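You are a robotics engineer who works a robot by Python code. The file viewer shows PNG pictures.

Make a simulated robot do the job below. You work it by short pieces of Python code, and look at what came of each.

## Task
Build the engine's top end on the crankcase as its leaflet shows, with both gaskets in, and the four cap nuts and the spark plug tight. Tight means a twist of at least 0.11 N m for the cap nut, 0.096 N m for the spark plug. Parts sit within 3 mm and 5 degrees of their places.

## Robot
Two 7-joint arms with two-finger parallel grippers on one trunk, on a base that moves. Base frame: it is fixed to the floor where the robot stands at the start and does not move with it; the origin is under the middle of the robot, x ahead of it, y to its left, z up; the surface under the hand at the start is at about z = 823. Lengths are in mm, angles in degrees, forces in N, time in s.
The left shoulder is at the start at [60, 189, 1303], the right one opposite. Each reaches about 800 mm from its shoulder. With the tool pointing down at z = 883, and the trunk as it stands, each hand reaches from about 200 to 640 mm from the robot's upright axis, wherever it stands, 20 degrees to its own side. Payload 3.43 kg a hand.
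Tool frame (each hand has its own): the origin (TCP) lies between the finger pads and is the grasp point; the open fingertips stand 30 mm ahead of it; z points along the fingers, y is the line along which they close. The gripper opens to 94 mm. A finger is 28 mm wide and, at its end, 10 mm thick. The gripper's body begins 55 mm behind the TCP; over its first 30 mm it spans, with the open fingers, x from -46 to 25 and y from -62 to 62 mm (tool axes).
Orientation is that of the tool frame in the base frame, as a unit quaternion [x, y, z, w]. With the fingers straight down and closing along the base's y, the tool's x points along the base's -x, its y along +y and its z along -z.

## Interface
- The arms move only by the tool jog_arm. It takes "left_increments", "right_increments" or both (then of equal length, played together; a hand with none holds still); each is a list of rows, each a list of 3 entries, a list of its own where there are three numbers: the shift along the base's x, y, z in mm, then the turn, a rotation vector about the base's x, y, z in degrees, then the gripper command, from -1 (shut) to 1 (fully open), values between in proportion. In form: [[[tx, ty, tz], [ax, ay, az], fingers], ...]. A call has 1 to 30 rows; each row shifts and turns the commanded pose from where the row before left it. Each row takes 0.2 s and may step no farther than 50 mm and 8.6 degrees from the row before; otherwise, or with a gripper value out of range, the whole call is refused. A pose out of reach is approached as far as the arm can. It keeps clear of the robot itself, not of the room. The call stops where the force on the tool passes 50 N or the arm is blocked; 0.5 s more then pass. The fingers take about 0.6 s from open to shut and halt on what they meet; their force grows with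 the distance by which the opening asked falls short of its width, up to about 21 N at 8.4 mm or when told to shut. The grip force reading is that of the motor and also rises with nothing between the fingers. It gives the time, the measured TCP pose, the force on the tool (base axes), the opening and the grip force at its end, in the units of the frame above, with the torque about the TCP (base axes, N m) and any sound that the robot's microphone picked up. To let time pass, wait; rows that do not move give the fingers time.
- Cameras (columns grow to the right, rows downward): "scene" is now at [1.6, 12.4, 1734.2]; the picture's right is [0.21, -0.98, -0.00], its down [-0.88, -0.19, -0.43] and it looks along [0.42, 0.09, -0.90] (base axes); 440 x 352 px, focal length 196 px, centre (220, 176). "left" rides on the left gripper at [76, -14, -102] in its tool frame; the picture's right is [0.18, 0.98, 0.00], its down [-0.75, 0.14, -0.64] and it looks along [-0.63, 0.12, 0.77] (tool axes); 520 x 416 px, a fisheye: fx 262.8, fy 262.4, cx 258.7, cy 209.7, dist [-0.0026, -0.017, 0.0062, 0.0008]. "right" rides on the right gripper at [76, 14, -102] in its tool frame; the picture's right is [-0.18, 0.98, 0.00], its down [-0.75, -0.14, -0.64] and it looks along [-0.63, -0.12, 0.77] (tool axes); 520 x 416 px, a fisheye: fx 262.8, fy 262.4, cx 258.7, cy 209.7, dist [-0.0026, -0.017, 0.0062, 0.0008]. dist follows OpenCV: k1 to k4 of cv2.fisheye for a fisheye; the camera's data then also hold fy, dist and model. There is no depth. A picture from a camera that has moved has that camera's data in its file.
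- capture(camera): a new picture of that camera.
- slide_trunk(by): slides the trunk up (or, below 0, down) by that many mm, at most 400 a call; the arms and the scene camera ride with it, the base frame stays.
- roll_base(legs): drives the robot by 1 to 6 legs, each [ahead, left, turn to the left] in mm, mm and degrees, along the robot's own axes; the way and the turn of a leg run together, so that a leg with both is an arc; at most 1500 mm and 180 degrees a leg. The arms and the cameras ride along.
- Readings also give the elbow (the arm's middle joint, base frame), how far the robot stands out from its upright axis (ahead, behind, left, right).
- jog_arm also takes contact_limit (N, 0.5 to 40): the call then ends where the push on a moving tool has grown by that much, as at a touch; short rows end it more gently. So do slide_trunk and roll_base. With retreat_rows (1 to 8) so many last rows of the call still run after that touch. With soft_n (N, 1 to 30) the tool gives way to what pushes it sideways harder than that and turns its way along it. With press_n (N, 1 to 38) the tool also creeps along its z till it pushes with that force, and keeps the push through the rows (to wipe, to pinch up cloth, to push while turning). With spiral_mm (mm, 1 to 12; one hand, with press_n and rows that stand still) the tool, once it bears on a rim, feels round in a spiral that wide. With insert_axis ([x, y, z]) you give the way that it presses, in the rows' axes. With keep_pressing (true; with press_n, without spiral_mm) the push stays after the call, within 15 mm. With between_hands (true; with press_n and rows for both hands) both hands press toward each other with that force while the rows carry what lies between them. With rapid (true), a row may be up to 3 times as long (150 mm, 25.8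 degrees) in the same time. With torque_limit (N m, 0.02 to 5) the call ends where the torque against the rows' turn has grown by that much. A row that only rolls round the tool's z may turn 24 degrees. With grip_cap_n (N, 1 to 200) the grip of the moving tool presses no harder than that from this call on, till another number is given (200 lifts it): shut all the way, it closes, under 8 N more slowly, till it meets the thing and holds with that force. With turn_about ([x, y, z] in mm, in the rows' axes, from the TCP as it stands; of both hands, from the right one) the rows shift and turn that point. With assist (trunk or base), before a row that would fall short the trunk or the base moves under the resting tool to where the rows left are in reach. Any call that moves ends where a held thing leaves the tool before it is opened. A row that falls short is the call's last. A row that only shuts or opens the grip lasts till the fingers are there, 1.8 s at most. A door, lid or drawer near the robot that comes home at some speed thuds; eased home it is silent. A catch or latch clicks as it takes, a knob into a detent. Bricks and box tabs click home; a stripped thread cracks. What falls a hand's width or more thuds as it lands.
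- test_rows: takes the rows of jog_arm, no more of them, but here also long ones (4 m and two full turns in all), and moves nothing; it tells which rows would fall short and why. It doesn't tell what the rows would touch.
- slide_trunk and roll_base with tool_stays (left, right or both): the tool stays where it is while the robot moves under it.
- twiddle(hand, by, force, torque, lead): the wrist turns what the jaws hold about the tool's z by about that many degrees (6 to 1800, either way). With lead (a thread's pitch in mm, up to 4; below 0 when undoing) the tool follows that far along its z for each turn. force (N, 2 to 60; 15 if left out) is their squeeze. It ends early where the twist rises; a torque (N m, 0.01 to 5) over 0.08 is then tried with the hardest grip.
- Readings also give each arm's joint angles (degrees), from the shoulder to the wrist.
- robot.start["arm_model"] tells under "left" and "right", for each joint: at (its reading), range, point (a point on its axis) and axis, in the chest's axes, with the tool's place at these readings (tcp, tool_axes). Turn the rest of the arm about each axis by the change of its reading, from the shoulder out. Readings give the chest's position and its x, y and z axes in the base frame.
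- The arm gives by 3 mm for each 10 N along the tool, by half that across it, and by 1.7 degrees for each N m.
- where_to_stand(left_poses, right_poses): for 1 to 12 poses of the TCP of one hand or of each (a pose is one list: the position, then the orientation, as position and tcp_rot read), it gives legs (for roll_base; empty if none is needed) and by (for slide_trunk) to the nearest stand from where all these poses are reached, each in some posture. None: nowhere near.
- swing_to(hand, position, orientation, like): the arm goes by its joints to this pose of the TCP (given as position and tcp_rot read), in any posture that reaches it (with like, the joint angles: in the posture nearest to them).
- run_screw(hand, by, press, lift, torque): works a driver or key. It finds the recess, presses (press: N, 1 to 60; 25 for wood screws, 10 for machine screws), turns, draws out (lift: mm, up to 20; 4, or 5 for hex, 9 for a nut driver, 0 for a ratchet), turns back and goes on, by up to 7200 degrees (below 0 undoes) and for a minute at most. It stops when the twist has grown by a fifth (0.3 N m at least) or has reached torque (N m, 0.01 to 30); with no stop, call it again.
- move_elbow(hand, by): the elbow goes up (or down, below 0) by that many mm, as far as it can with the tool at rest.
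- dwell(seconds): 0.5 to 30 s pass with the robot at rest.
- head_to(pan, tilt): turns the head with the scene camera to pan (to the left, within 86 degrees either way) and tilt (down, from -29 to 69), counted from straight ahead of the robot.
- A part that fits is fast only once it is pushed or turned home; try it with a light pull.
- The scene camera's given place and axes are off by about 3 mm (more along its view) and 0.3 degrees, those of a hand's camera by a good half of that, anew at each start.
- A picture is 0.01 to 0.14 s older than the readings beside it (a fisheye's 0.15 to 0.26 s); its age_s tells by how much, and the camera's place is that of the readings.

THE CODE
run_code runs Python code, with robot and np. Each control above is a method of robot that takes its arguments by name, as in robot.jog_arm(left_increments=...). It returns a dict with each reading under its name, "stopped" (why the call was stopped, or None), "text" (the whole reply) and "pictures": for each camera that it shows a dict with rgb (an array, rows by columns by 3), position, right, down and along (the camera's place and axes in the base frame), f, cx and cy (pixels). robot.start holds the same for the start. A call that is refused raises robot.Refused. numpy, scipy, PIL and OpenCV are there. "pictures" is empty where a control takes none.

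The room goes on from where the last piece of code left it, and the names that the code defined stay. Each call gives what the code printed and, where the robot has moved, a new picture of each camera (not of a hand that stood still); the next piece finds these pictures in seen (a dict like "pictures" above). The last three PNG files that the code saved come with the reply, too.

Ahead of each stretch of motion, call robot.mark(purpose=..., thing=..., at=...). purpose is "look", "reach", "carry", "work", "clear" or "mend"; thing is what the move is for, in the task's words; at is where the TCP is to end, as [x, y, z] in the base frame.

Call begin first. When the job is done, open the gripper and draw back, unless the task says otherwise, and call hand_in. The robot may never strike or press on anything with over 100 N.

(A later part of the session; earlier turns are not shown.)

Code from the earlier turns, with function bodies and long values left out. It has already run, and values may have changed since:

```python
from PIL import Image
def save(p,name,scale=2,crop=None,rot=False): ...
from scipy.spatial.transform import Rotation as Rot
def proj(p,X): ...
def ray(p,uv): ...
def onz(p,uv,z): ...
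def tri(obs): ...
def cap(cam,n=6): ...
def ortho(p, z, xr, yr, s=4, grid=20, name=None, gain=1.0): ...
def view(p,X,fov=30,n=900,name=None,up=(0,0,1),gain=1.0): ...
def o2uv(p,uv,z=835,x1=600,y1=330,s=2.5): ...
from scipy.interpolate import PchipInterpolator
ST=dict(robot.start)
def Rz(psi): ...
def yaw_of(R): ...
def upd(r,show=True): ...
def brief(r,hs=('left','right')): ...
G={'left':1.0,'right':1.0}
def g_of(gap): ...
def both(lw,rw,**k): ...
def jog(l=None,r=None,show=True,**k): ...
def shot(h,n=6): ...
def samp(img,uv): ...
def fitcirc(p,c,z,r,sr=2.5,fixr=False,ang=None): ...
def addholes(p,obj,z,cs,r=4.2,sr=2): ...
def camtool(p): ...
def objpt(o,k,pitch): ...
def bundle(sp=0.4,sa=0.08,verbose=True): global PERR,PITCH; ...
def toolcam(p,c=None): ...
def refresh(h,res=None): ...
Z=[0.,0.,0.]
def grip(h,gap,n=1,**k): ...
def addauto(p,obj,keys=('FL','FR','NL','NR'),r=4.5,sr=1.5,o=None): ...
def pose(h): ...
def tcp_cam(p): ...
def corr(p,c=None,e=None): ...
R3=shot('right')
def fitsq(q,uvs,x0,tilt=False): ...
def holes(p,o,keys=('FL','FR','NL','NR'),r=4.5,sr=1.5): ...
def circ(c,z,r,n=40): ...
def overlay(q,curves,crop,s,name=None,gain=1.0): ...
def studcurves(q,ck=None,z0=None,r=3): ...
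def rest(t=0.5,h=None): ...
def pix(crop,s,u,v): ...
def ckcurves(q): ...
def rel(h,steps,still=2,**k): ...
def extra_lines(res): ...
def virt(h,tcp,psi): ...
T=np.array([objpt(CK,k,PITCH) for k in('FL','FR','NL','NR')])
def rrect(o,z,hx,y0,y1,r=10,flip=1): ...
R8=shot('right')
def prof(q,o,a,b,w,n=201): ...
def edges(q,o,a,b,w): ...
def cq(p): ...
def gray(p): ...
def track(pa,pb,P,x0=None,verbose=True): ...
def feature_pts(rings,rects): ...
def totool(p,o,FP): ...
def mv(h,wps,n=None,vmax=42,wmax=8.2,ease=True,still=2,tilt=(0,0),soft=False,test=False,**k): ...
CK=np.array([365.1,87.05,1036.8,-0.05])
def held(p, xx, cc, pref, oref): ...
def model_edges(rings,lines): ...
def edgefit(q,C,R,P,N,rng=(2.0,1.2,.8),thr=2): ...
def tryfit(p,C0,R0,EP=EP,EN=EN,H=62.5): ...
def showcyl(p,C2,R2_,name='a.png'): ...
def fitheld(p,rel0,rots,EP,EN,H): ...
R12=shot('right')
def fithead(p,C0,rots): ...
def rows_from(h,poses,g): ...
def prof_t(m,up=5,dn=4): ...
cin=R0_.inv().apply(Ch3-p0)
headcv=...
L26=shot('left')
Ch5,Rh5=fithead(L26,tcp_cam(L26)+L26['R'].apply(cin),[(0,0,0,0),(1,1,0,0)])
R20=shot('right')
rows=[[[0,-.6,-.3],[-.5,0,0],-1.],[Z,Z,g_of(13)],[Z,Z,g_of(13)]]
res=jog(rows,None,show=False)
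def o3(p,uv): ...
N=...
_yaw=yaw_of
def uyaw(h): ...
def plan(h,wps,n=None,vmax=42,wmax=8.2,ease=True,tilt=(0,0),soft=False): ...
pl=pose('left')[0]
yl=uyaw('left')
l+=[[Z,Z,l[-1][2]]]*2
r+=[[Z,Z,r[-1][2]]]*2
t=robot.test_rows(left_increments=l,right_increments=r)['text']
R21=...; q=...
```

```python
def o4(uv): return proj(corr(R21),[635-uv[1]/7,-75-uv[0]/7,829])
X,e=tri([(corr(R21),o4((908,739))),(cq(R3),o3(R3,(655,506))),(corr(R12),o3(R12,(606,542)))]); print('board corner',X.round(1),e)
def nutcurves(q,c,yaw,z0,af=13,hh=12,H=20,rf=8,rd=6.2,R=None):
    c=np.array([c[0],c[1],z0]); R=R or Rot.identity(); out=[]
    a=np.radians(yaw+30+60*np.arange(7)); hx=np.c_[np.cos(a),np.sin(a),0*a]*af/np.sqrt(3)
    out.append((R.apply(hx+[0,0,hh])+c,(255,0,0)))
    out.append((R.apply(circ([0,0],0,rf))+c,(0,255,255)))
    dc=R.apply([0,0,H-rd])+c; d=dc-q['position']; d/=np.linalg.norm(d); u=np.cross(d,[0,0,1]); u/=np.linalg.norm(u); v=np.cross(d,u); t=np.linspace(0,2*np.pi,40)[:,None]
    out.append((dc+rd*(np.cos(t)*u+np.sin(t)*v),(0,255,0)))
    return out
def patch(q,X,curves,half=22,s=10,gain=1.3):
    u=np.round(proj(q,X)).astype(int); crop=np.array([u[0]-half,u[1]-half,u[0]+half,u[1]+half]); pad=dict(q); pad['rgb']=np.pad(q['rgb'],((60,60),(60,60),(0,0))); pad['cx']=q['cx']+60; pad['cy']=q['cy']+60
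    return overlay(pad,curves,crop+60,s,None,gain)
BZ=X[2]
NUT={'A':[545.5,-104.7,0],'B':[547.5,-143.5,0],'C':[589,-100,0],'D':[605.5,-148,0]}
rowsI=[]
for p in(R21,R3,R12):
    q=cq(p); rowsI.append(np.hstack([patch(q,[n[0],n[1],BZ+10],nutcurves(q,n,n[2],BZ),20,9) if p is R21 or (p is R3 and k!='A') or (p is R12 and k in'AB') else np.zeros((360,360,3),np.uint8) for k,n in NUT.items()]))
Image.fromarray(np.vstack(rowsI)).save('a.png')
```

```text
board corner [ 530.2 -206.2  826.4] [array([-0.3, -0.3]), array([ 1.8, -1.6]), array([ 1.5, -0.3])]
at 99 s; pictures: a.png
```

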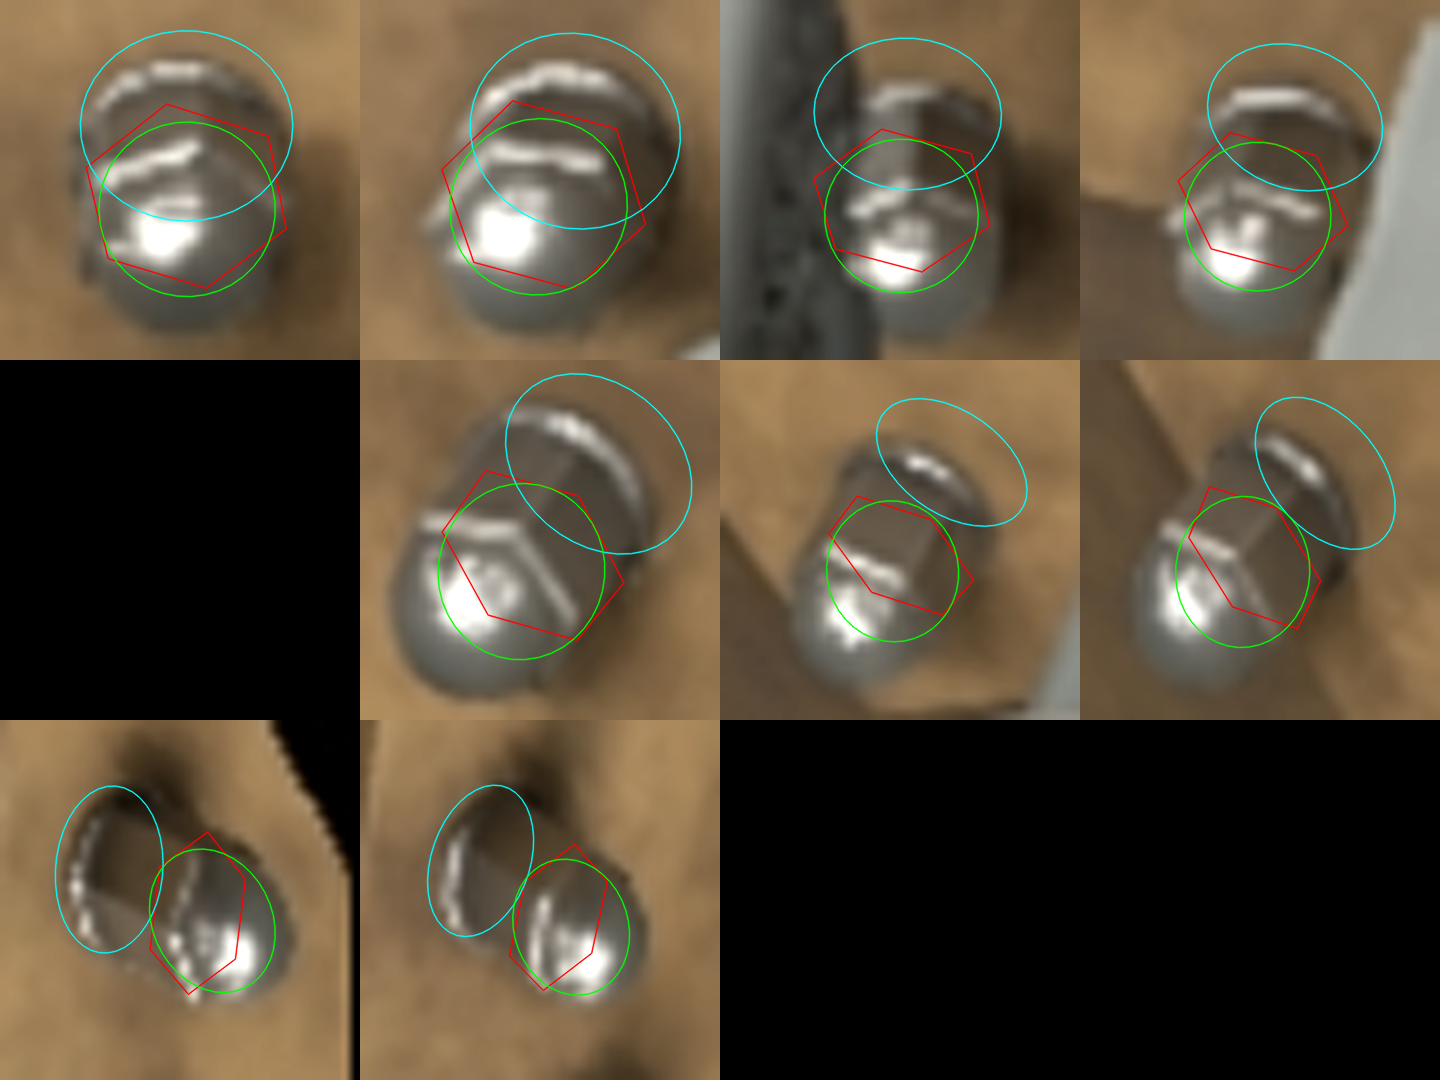

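```python
def ppix(q,X,uv,half=20,s=9):
    u=np.round(proj(q,X)).astype(int); return np.array([u[0]-half+(uv[0]%360+.5)/s-.5,u[1]-half+(uv[1]%360+.5)/s-.5])
XB=[547.5,-143.5,BZ+10]; Q3=[cq(R21),cq(R3),cq(R12)]
for nm,uvs in(('dome',[(530,242),(477,610),(587,932)]),('flange',[(560,158),(568,492),(487,868)])):
    o=[(q,ppix(q,XB,uv)) for q,uv in zip(Q3,uvs)]
    print(nm,tri(o),'\n  ',tri(o[:2]))
```

```text
dome (array([ 549.40462559, -143.1983467 ,  842.37744835]), [array([0. , 0.2]), array([ 1.5, -1.4]), array([1.2, 0.3])]) 
   (array([ 548.81279613, -143.35501135,  844.27982826]), [array([-0.6,  0.6]), array([0.8, 0. ])])
flange (array([ 548.73836821, -143.61024311,  827.985291  ]), [array([ 0.5, -0.4]), array([ 0.8, -1.4]), array([1.3, 0.2])]) 
   (array([ 548.15091369, -143.74122766,  830.18067057]), [array([-0.1,  0. ]), array([0.1, 0. ])])
at 99 s; pictures: none, as the robot has not moved
```

```python
BZ=830.
NUT={'A':[546.3,-104.9,-20],'B':[548.3,-143.7,0],'C':[590.3,-99.7,-10],'D':[606.3,-148.3,-8]}
def nutsheet(ps,NUT,name='a.png'):
    rowsI=[]
    for p in ps:
        q=cq(p); rowsI.append(np.hstack([patch(q,[n[0],n[1],BZ+10],nutcurves(q,n,n[2],BZ,hh=13,H=21,rd=6.5),20,9) for k,n in NUT.items()]))
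    Image.fromarray(np.vstack(rowsI)).save(name)
nutsheet((R21,R3),NUT)
ortho(corr(R21),843,(530,620),(-165,-85),12,5,'b.png',gain=1.3);
```

```text
at 99 s; pictures: a.png, b.png
```

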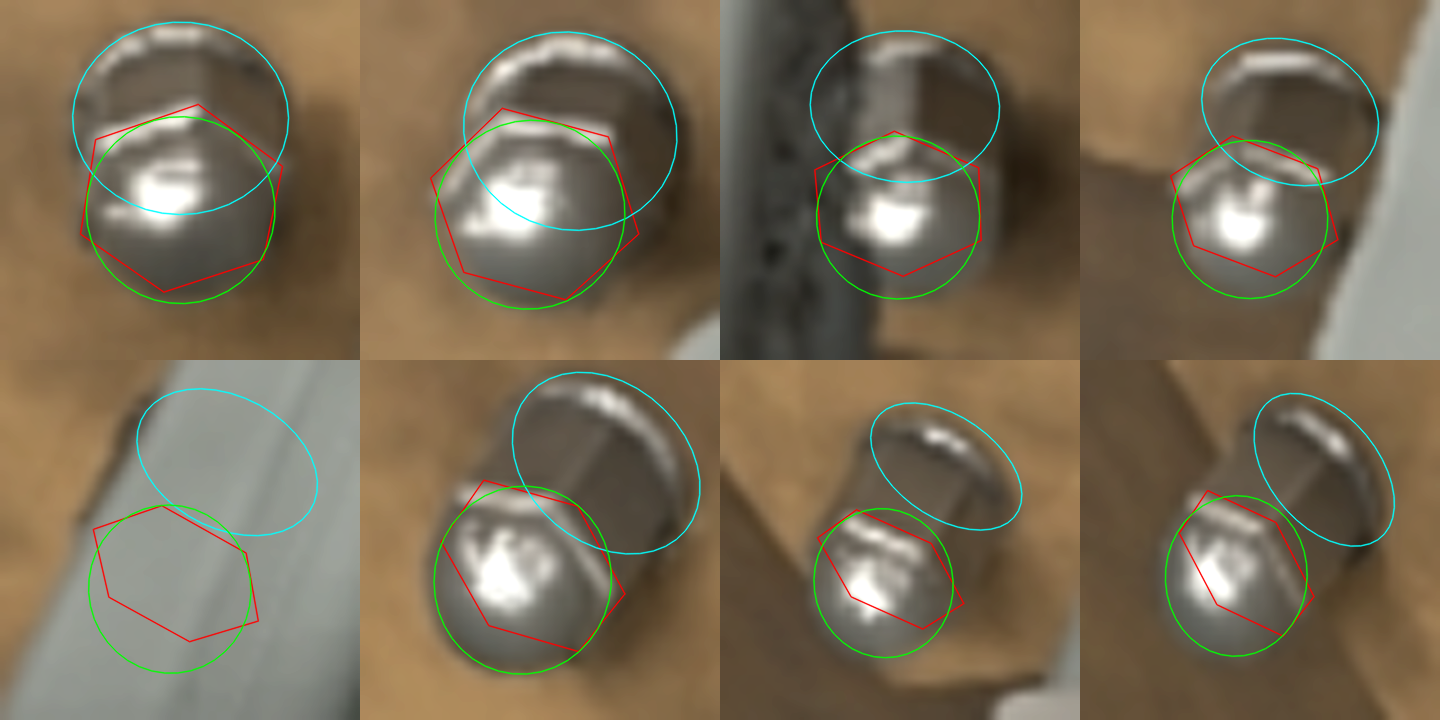

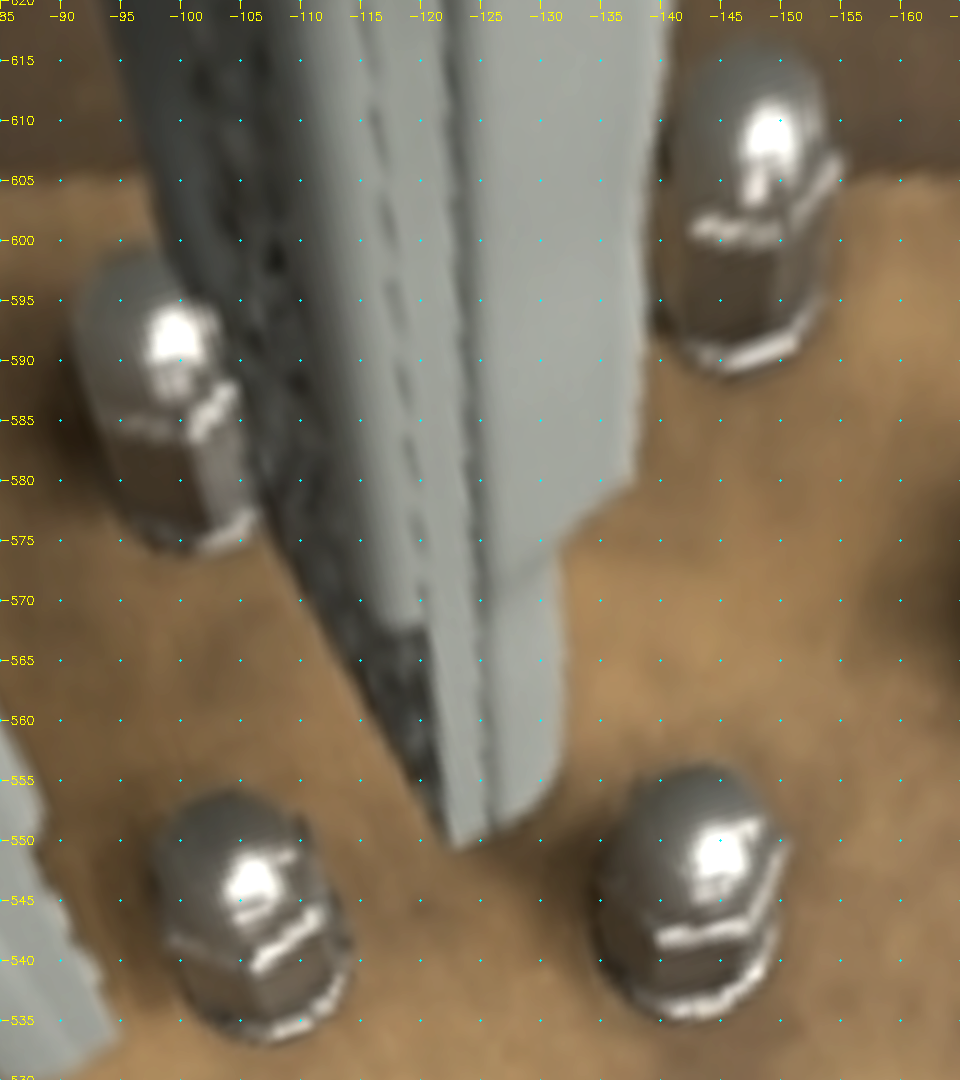

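```python
NUT={'A':[546.3,-104.9,-20],'B':[548.7,-143.3,5],'C':[590.8,-99.0,-12],'D':[606.6,-148.3,-8]}
print(tcp_cam(R21))
robot.mark(purpose='reach',thing='cap nut',at=[546.3,-104.9,865])
mv('right',[([546.3,-104.9,878],14,None),([546.3,-104.9,865.3],10,g_of(22))],vmax=7,still=2)
R22=shot('right'); q=corr(R22); n=NUT['A']
Image.fromarray(patch(q,[n[0],n[1],BZ+10],nutcurves(q,n,n[2],BZ,hh=13,H=21,rd=6.5)+nutcurves(q,tcp_cam(R22),0,tcp_cam(R22)[2]-35,hh=13,H=21,rd=6.5)[2:],45,10)).save('a.png')
print(tcp_cam(R22))
```

```text
[ 545.72978352 -104.01922855  888.87914181]
t 100.2 stopped: None
  right [545.9, -106.8, 866.0] yaw 10.1 lean [0.34 0.03] F [-1.0, 0.0, -0.9] T [0.02, 0.0, -0.01] gap 21.6 gf 0.0
   cam-tcp [ 546.19 -105.5   867.06] rows 7 meanF [0.34, -0.06, 0.1]
[ 546.0428378  -106.15183762  866.53175554]
at 100 s; pictures: scene, right, a.png
```

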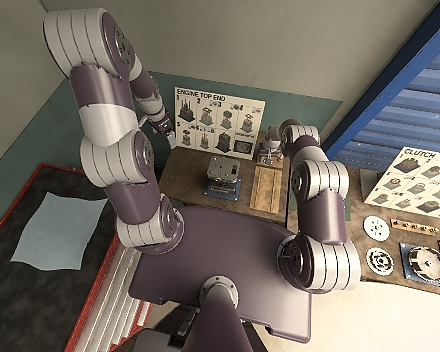

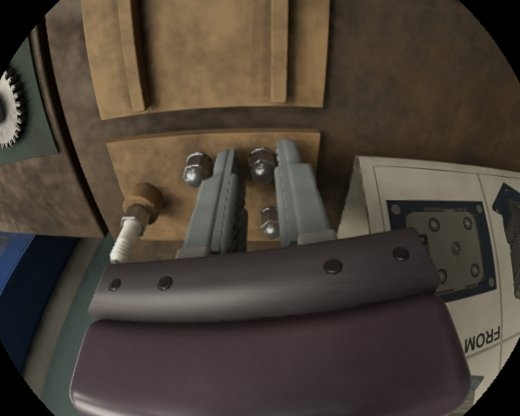

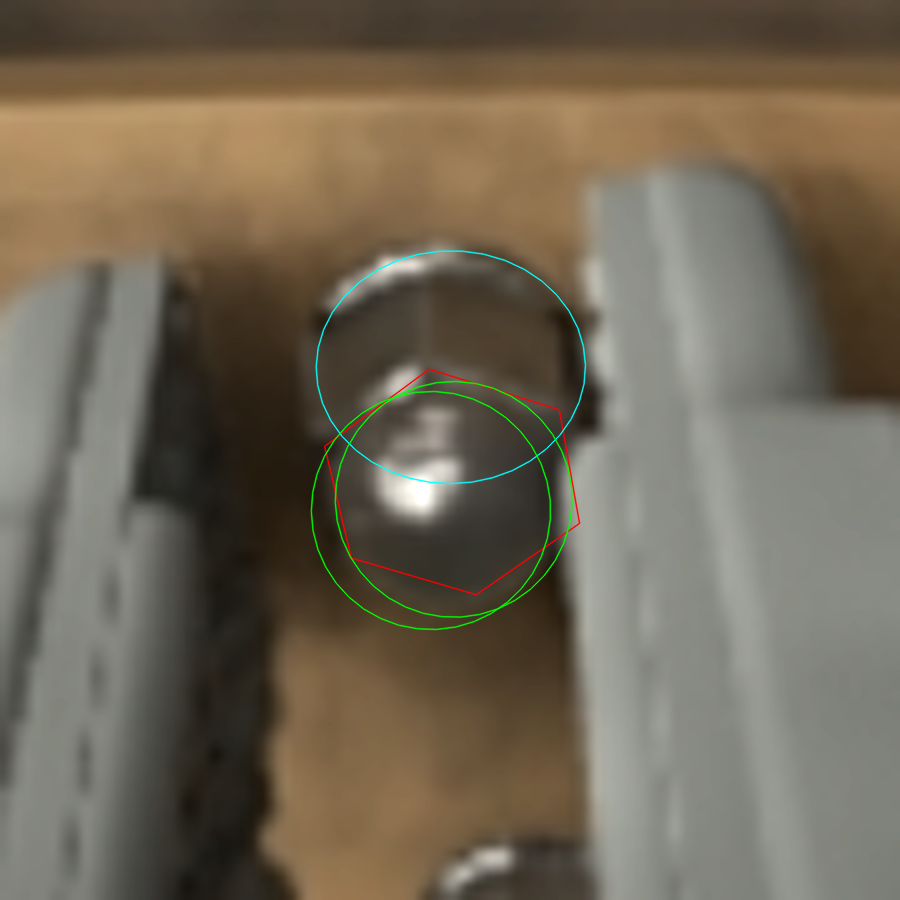

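```python
rel('right',[(.2,.8,-1.2)],still=0)
grip('right',None,n=2,grip_cap_n=200)
R23=shot('right'); print(tcp_cam(R23))
if 11<ST['right_finger_gap']<15.5:
    p=pose('right')[0]; s=objpt(CK,'FR',PITCH)
    robot.mark(purpose='carry',thing='cap nut',at=[float(s[0]),float(s[1]),1080])
    mv('right',[(p+[0,0,30],10,None),([500,-75,1020],25,None),([425,20,1092],55,None),([s[0],s[1],1083],70,None)],vmax=40,test=True)
    R24=shot('right'); print(ST['right_joint angles'])
    def nutview(p,name='a.png',z=35,half=60):
        q=corr(p); c=tcp_cam(p)+p['R'].apply([0,0,z])
        im=patch(q,tcp_cam(p)+p['R'].apply([0,0,32]),nutcurves(q,c,yaw_of(p['R'])+30,c[2],hh=13,H=21,rd=6.5)+studcurves(q,z0=1026.5),half,450//half,1.5); Image.fromarray(im).save(name)
    nutview(R24,half=75)
    L28=shot('left'); q=corr(L28); overlay(q,studcurves(q,z0=1026),(0,130,130,260),7,'b.png',1.0)
```

```text
t 100.8 stopped: None
  right [546.2, -104.3, 864.8] yaw 10.2 lean [0.34 0.03] F [-0.2, -0.8, -0.3] T [0.0, 0.01, -0.02] gap 21.6 gf 0.2
   cam-tcp [ 546.29 -103.45  865.36] meanF None
t 101.6 stopped: None
  right [546.3, -103.9, 864.7] yaw 10.2 lean [ 0.24 -0.09] F [0.2, -0.3, 0.6] T [0.01, -0.01, -0.02] gap 15.0 gf 21.2
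[ 546.30099936 -103.58503963  864.96158337]
t 104.5 stopped: None
  right [396.7, 54.4, 1082.1] yaw 70.0 lean [0. 0.] F [0.5, 0.0, -0.1] T [-0.01, 0.02, 0.01] gap 15.0 gf 20.9
   cam-tcp [ 396.1   55.4 1083. ] rows 14 meanF [-0.18, 0.26, 0.0]
[-36.0, 26.2, 35.0, 82.6, -0.1, 36.3, -33.9]
at 105 s; pictures: scene, right, a.png, b.png
```

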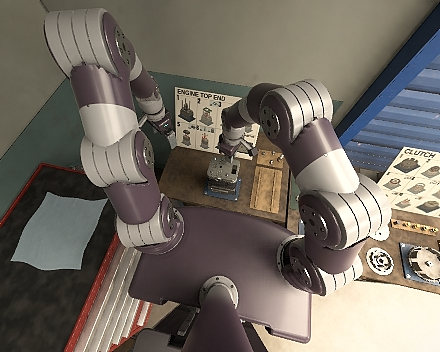

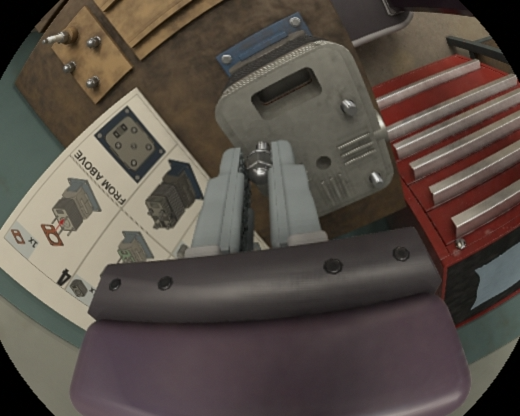

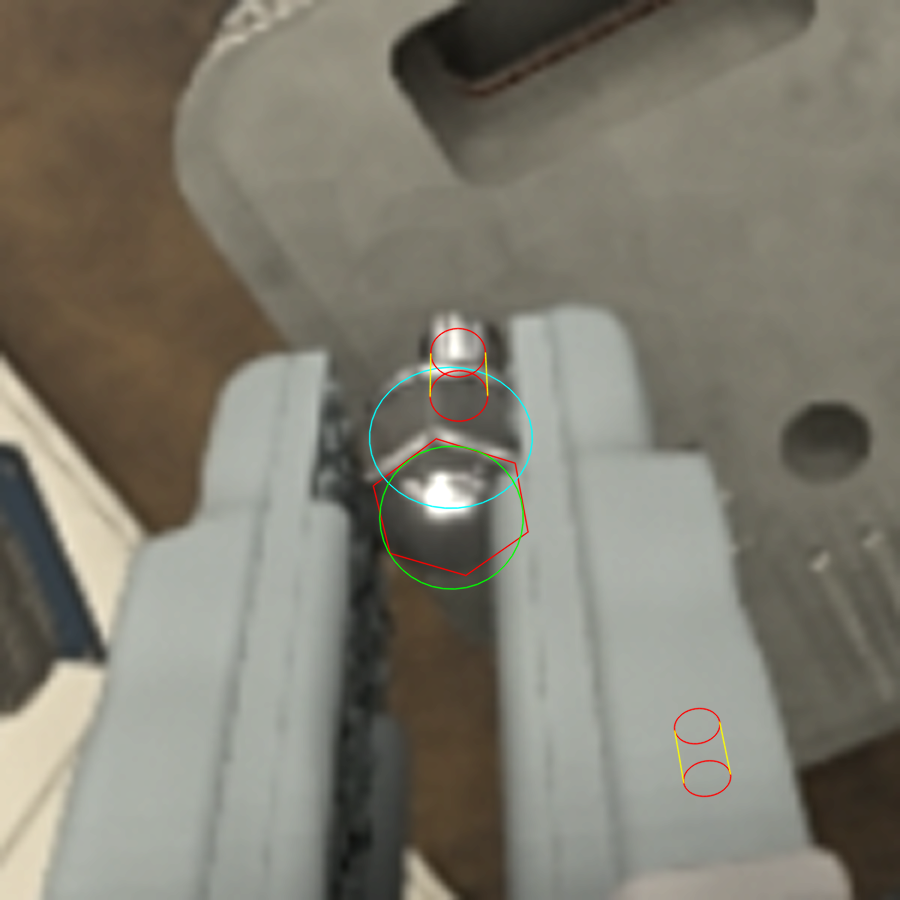

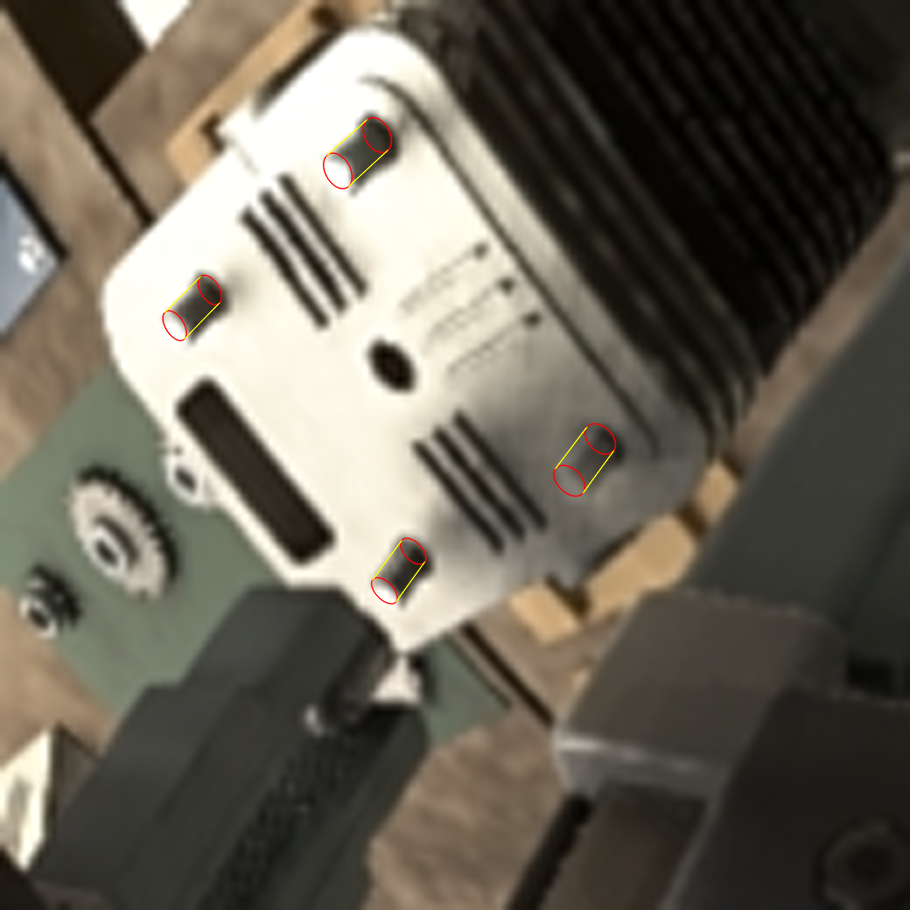

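```python
q=corr(R24)
Image.fromarray(np.hstack([patch(q,objpt(CK,k,PITCH),studcurves(q,z0=1026.5)+[(circ(CK,1026.5,5.3),(0,255,255))],18,12,1.4) for k in('NR','NL','C')])).save('a.png')
for k in('NR','NL'):
    x_,uv=fitcirc(q,objpt(CK,k,PITCH),CK[2],3,1.5); print(k,x_.round(2),objpt(CK,k,PITCH).round(2))
print(fitcirc(q,CK,1026.5,5.3,2)[0].round(2), tcp_cam(R24))
```

```text
NR [335.26  54.7    3.12] [ 334.09   56.09 1036.8 ]
NL [334.6  116.74   2.74] [ 334.14  118.06 1036.8 ]
[364.85  86.97   5.4 ] [ 396.40027025   54.89909017 1082.55      ]
at 105 s; pictures: a.png
```

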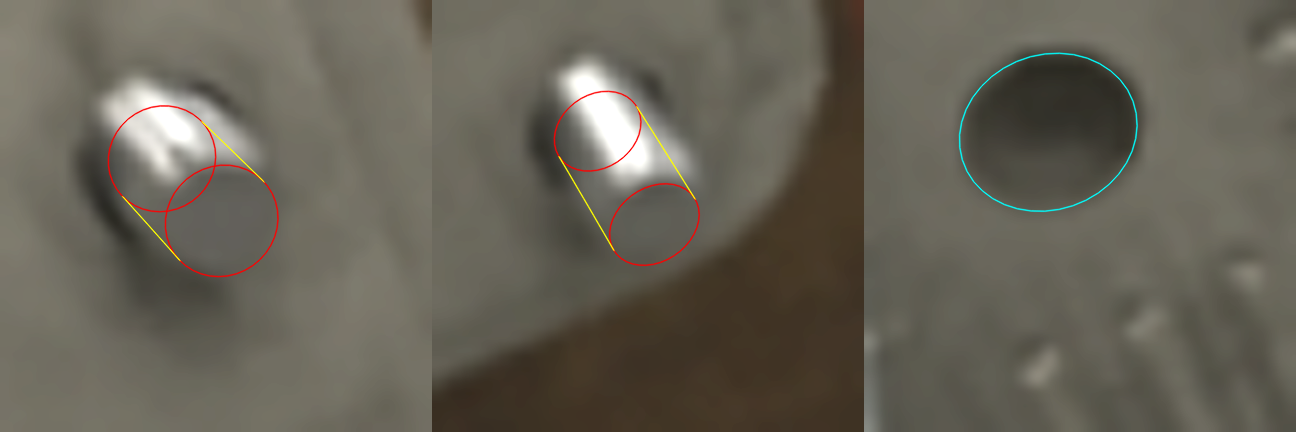

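```python
res=rel('right',[(-.2,.8,-3),(0,0,-3),(0,0,-2.5),(0,0,-2),(0,0,-2),(0,0,-2),(0,0,-2),(0,0,-2),(0,0,-2)],still=0,contact_limit=4)
rest(.5,'right'); R25=shot('right'); print(tcp_cam(R25)); nutview(R25,half=45)
```

```text
t 106.6 stopped: stopped in row 8 (right hand): the force on the tool changed by as much as was asked; the commanded pose now lies on the row's line, as far along as the tool got
  right [396.2, 55.9, 1067.8] yaw 70.0 lean [-0.09 -0.07] F [-0.6, 1.4, -0.4] T [-0.03, 0.02, 0.01] gap 15.0 gf 21.0
   cam-tcp [ 393.93   56.78 1068.86] meanF None
   >> stopped in row 8 (right hand): the force on the tool changed by as much as was asked; the commanded pose now lies on the row's line, as far along as the tool got
t 107.1 stopped: None
  right [396.3, 55.9, 1067.8] yaw 70.0 lean [-0.19 -0.13] F [-2.7, 1.2, -0.6] T [-0.01, 0.08, 0.01] gap 15.0 gf 20.2
   cam-tcp [ 393.87   56.76 1068.82] meanF [-1.65, 0.23, -0.46]
[ 395.08281213   56.33193083 1068.30974893]
at 107 s; pictures: scene, right, a.png
```

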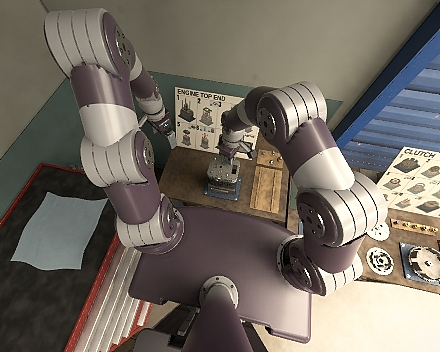

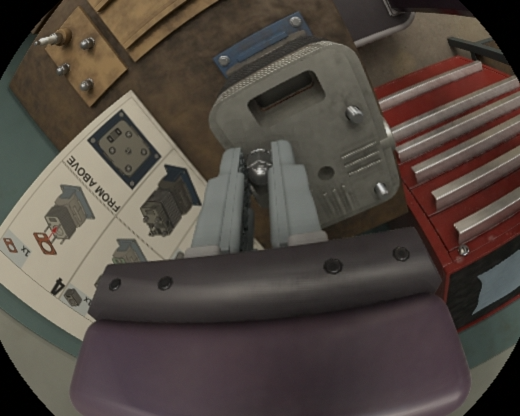

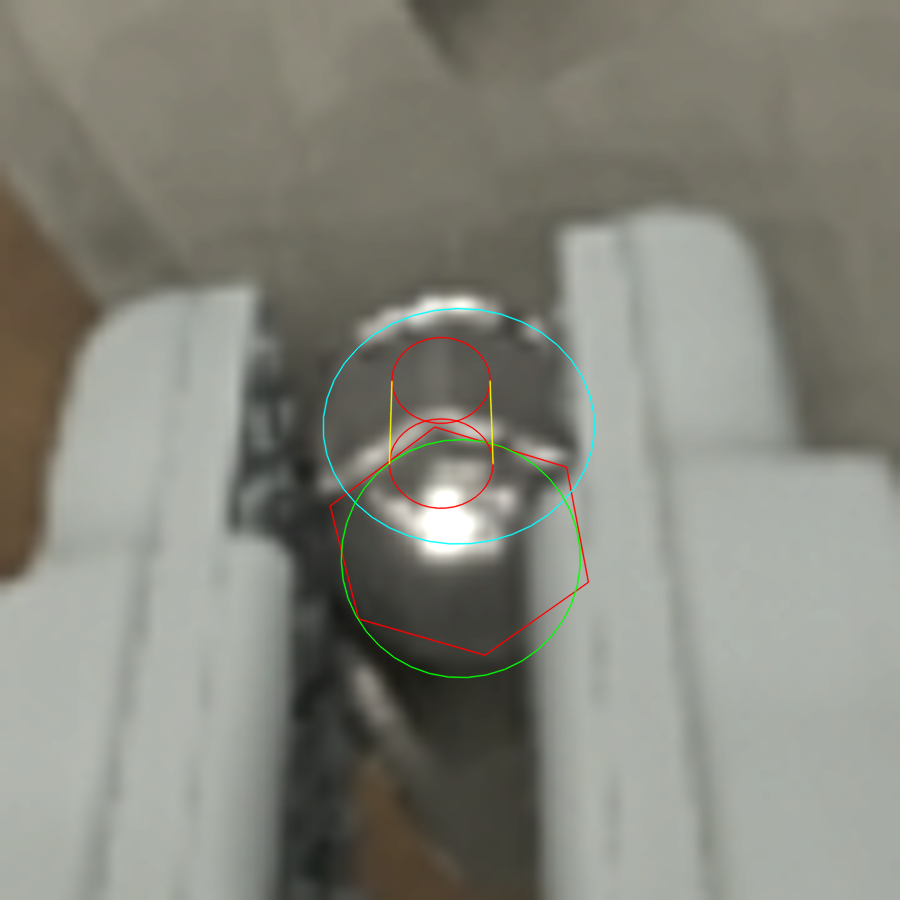

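```python
robot.mark(purpose='work',thing='cap nut',at=[396,56,1062])
rows=[[Z,Z,-1.]]+[[Z,[0,0,-22.5],-1.]]*8+[[Z,Z,-1.]]*2
res=jog(None,rows,show=False,press_n=4,torque_limit=0.1); brief(res,('right',)); print(refresh('right'),res.get('right_mean force'),ST['right_joint angles']); extra_lines(res)
R26=shot('right'); print(tcp_cam(R26)); nutview(R26,half=45)
L29=shot('left'); q=corr(L29); overlay(q,studcurves(q,z0=1026.5),(0,130,130,260),7,'b.png',1.0);
```

```text
t 109.5 stopped: None
  right [396.6, 56.9, 1067.0] yaw -110.0 lean [-0.07  0.09] F [-2.7, 3.5, 4.0] T [0.13, 0.15, 0.0] gap 15.0 gf 21.0
[ 396.39153162   56.30476587 1068.13590326] [-2.53, 2.53, 3.57] [-36.0, 28.4, 35.1, 82.0, 0.2, 34.4, 145.7]
[ 396.49576581   56.60238293 1067.56795163]
at 110 s; pictures: scene, right, a.png, b.png
```

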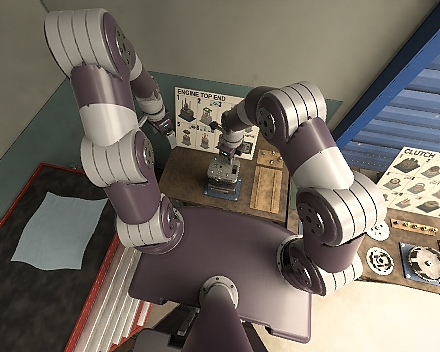

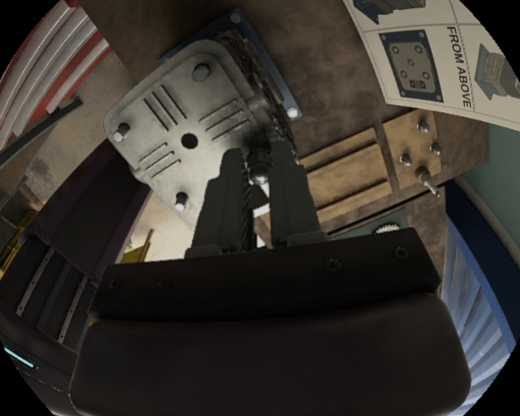

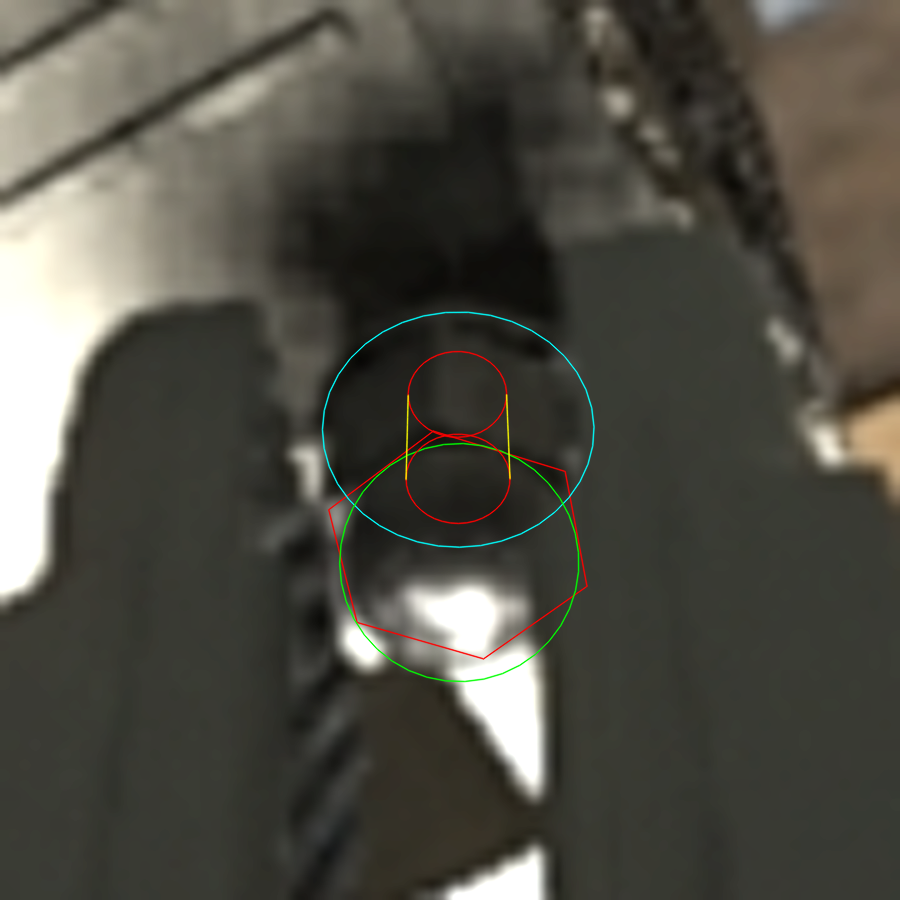

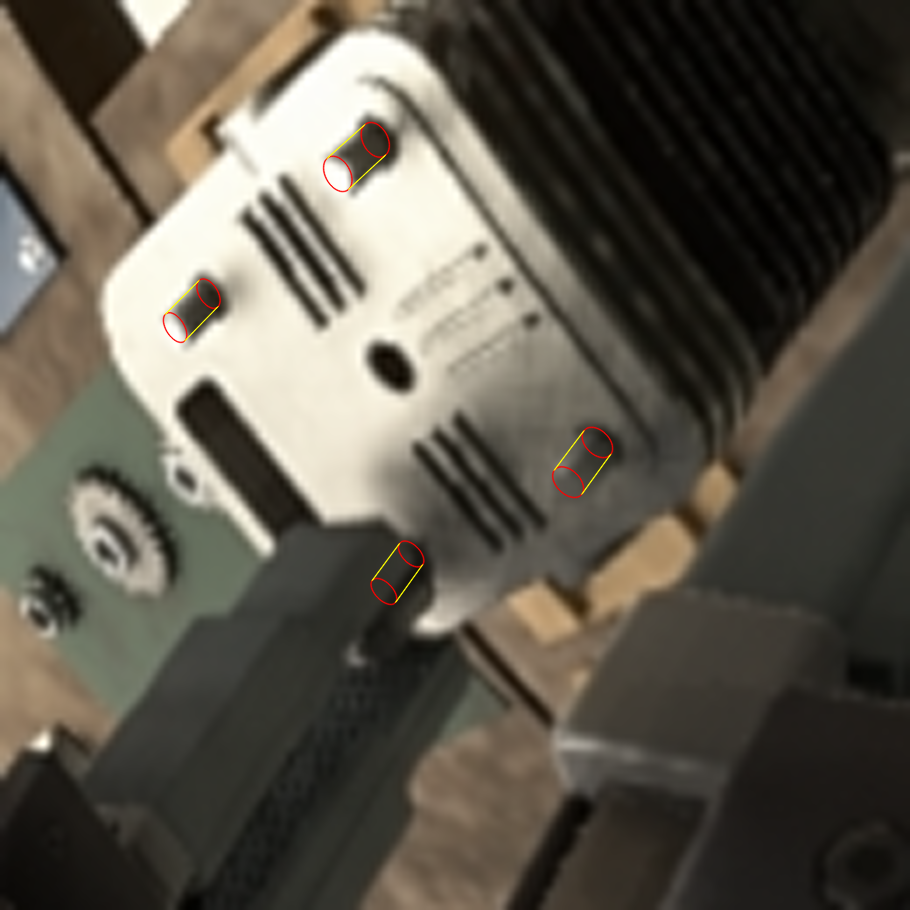

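```python
def tw(by,lead=1.0,torque=0.16,force=15):
    res=upd(robot.twiddle(hand='right',by=by,force=force,torque=torque,lead=lead),False); brief(res,('right',)); print(refresh('right').round(2),ST['right_joint angles']); extra_lines(res)
    G['right']=g_of(res['right_finger_gap']); return res
res=tw(720,1.2)
R27=shot('right'); print(tcp_cam(R27))
def onstud(p,k,z,name='a.png',half=45):
    q=corr(p); c=objpt(CK,k,PITCH)
    im=patch(q,[c[0],c[1],z+8],nutcurves(q,c,0,z,hh=13,H=21,rd=6.5)[1:]+[(circ(CK,1026.5,5.3),(0,255,255))],half,450//half,1.6)
    if name: Image.fromarray(im).save(name)
    return im
onstud(R27,'FR',1030)
L30=shot('left'); onstud(L30,'FR',1030,'b.png');
```

```text
t 151.6 stopped: None
  right [396.3, 55.9, 1066.3] yaw -110.9 lean [-0.26  0.38] F [-1.2, 0.0, 1.0] T [0.01, -0.02, 0.02] gap 25.6 gf 0.0
[ 396.9    56.59 1066.55] [-35.8, 29.8, 32.8, 83.9, 0.8, 33.5, 146.0]
   >> fingers rolled: 720.0
   >> strokes: 5
[ 396.60242518   56.24638739 1066.4254679 ]
at 152 s; pictures: scene, right, a.png, b.png
```

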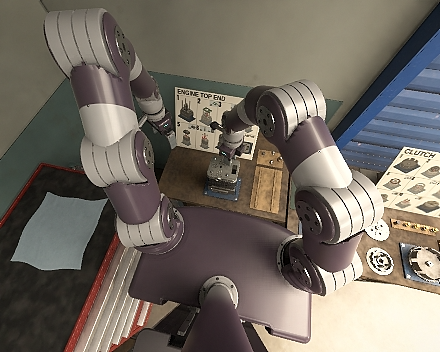

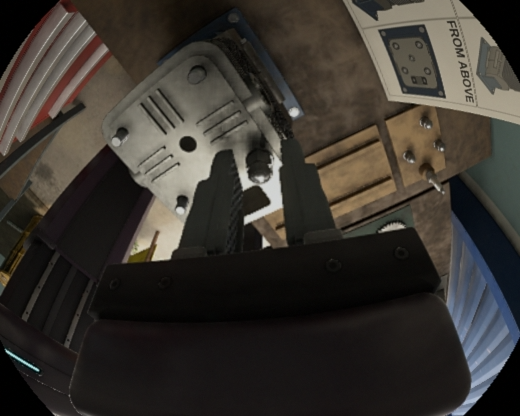

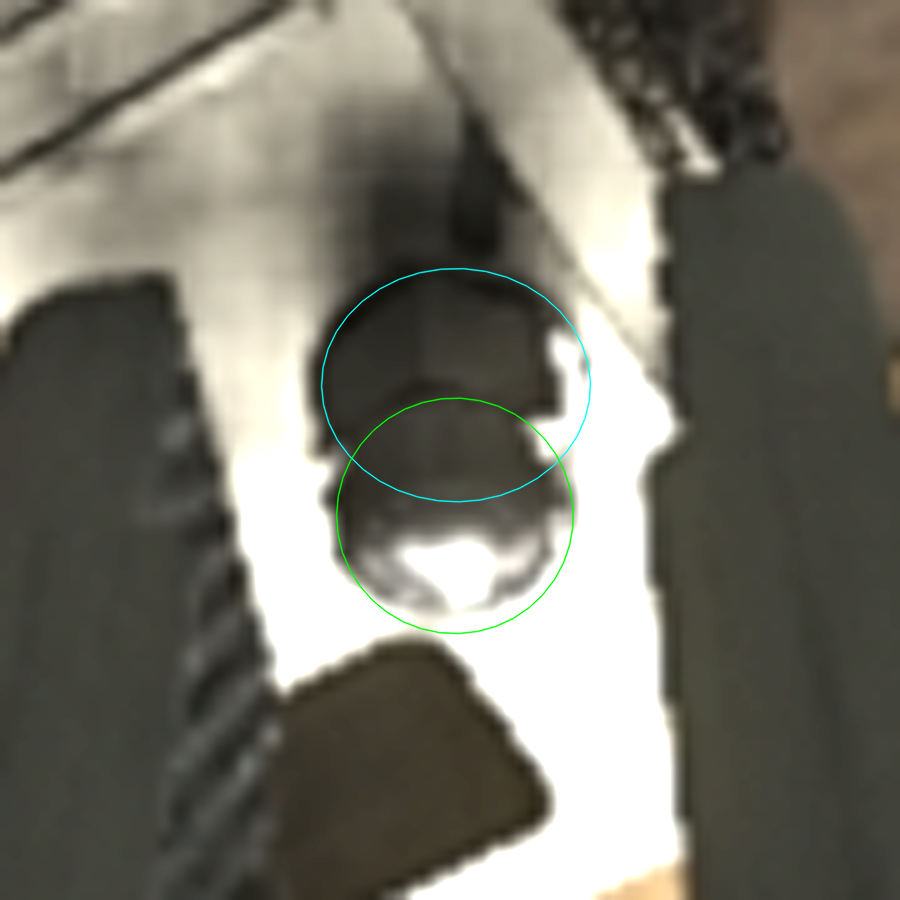

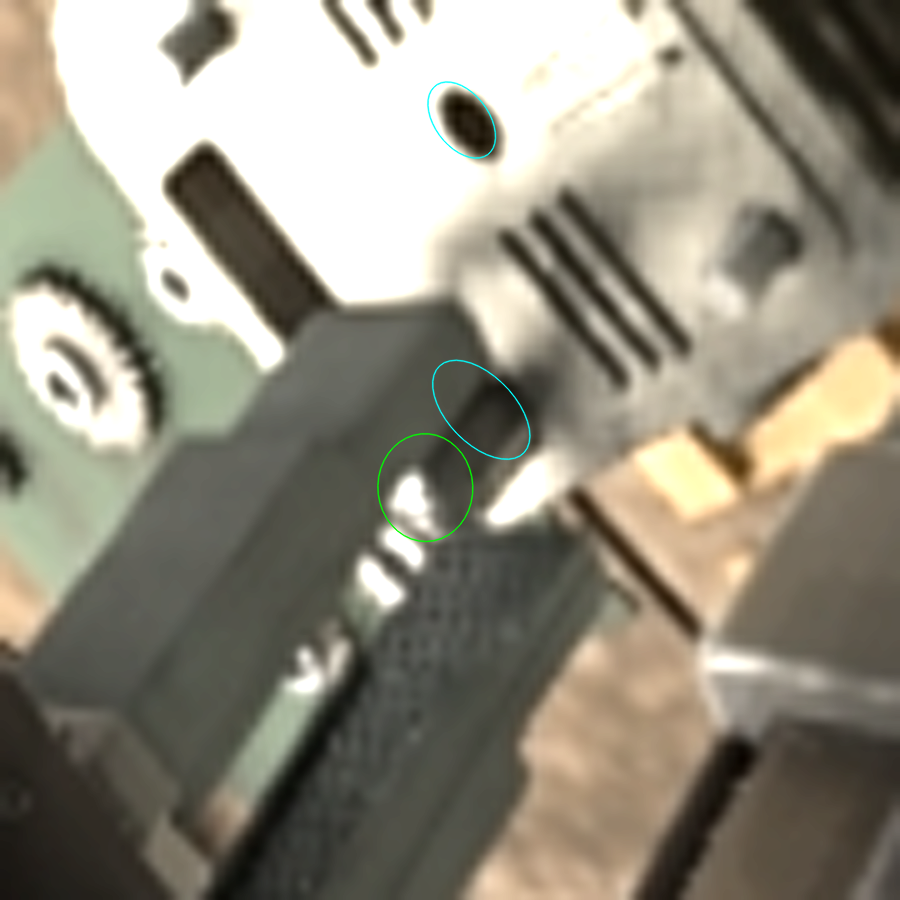

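```python
def j7(): return ST['right_joint angles'][6]
def roll_rows(deg,g,step=23.5):
    n=int(np.ceil(abs(deg)/step)); return [[Z,[0.,0.,float(deg/n)],g] for _ in range(n)]
def say(res,tag):
    print(tag,'t',res['time_s'],'z',res['right_position'],'J7',res['right_joint angles'][6],'F',res['right_wrist_force'],'Tz',res['right_ft_torque'][2],'gap',res['right_finger_gap'],res['right_finger_force'],'|',res['stopped']); 
    for line in res['text'].split('\n'):
        if not line.startswith(('left_','right_','left joints','right joints','time_s','trunk travel','robot x','stands out','chest','head pan','stopped')): print('   >>',line)
def stroke(w=15.0,dz=1.2,lim=0.07,squeeze=4.8,jlo=-160,jhi=160,back=None):
    go,gc=g_of(w+8),g_of(w-squeeze)
    b=(j7()-jlo) if back is None else min(back,j7()-jlo)
    rows=([] if ST['right_finger_gap']>w+5 else [[Z,Z,go]])+roll_rows(b,go)+[[[0.,0.,-dz/2],Z,go],[Z,Z,gc],[[0.,0.,-dz/2],Z,gc]]
    res=jog(None,rows,show=False); say(res,'back')
    if res['stopped']: return 'odd'
    a=j7(); res=jog(None,roll_rows(-(jhi-a),gc),show=False,torque_limit=lim); say(res,'turn %.0f'%(j7()-a))
    return res['stopped']
print(robot.test_rows(right_increments=roll_rows(j7()+160,g_of(23)))['text'])
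s=stroke()
if not s: s=stroke()
R28=shot('right'); print(tcp_cam(R28)); onstud(R28,'FR',1027.5);
```

```text
every row is in reach
back t 155.7 z [396.2, 56.0, 1063.9] J7 -159.5 F [-0.7, -0.9, 1.6] Tz 0.01 gap 15.7 12.4 | None
turn 319 t 158.9 z [396.4, 55.5, 1063.9] J7 159.3 F [1.5, 1.3, -0.4] Tz -0.05 gap 15.7 12.2 | None
back t 163.3 z [396.3, 55.2, 1063.8] J7 -159.9 F [-1.8, 0.8, 0.6] Tz 0.01 gap 13.5 7.6 | None
turn 196 t 165.7 z [396.6, 55.6, 1063.5] J7 36.1 F [1.4, -0.6, -0.5] Tz -0.03 gap 13.5 8.4 | stopped in row 10 (right hand): the torque grew by the amount asked; the commanded pose is now the measured one
[ 395.97720959   56.3959772  1064.22848446]
at 166 s; pictures: scene, right, a.png
```

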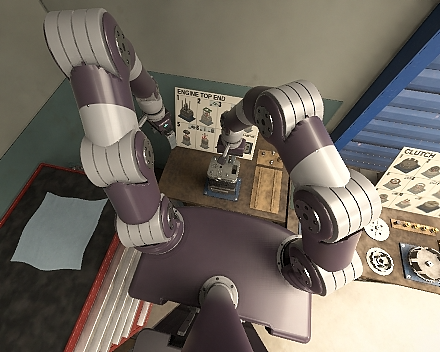

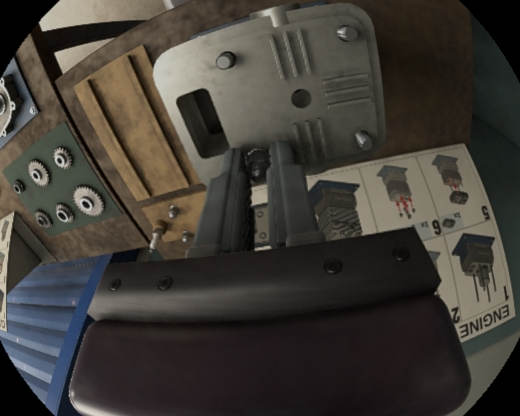

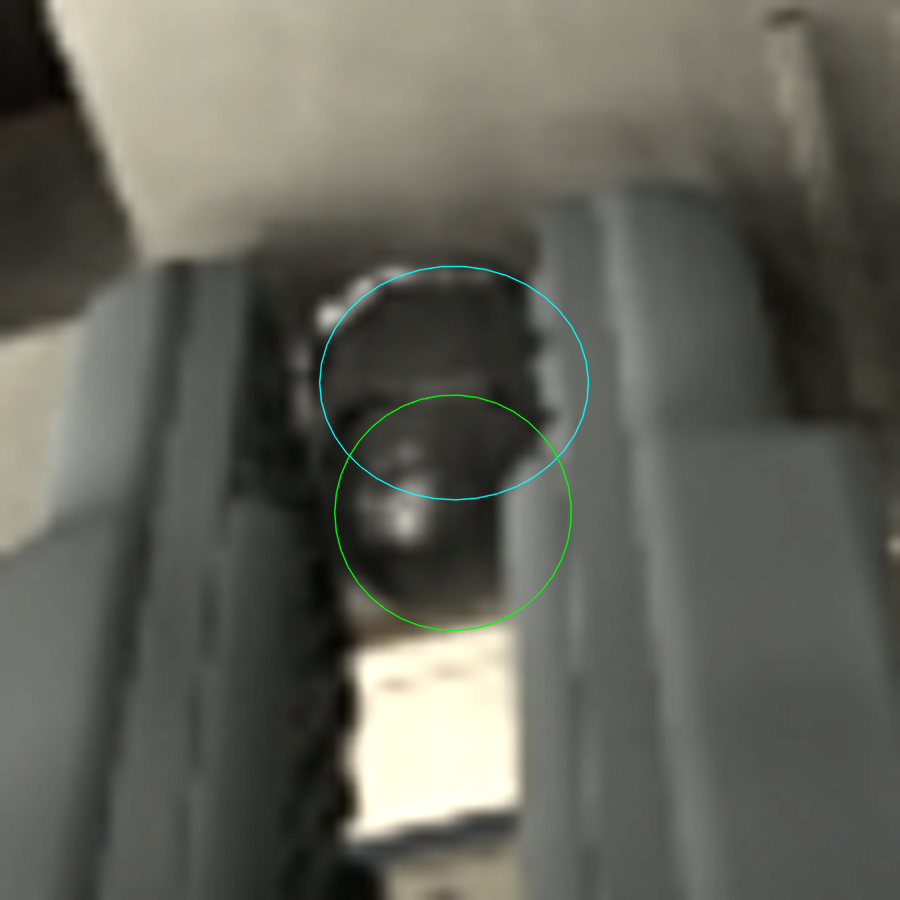

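```python
def tighten(lim=0.18,deg=75,step=3.):
    res=jog(None,[[Z,Z,-1.]],show=False); say(res,'grip'); a=j7()
    deg=min(deg,166-a); n=int(deg/step)
    res=jog(None,[[Z,[0.,0.,-step],-1.]]*n,show=False,torque_limit=lim); say(res,'tighten %.1f'%(j7()-a)); return res
res=tighten()
R29=shot('right'); onstud(R29,'FR',1026.5);
```

```text
grip t 166.1 z [396.6, 55.6, 1063.5] J7 36.1 F [1.5, 1.2, 0.4] Tz 0.04 gap 13.5 21.1 | None
tighten 69.4 t 173.1 z [395.7, 56.6, 1063.3] J7 105.5 F [0.4, -1.4, 0.1] Tz -0.1 gap 13.5 21.3 | stopped in row 25 (right hand): the torque grew by the amount asked; the commanded pose is now the measured one
at 173 s; pictures: scene, right, a.png
```

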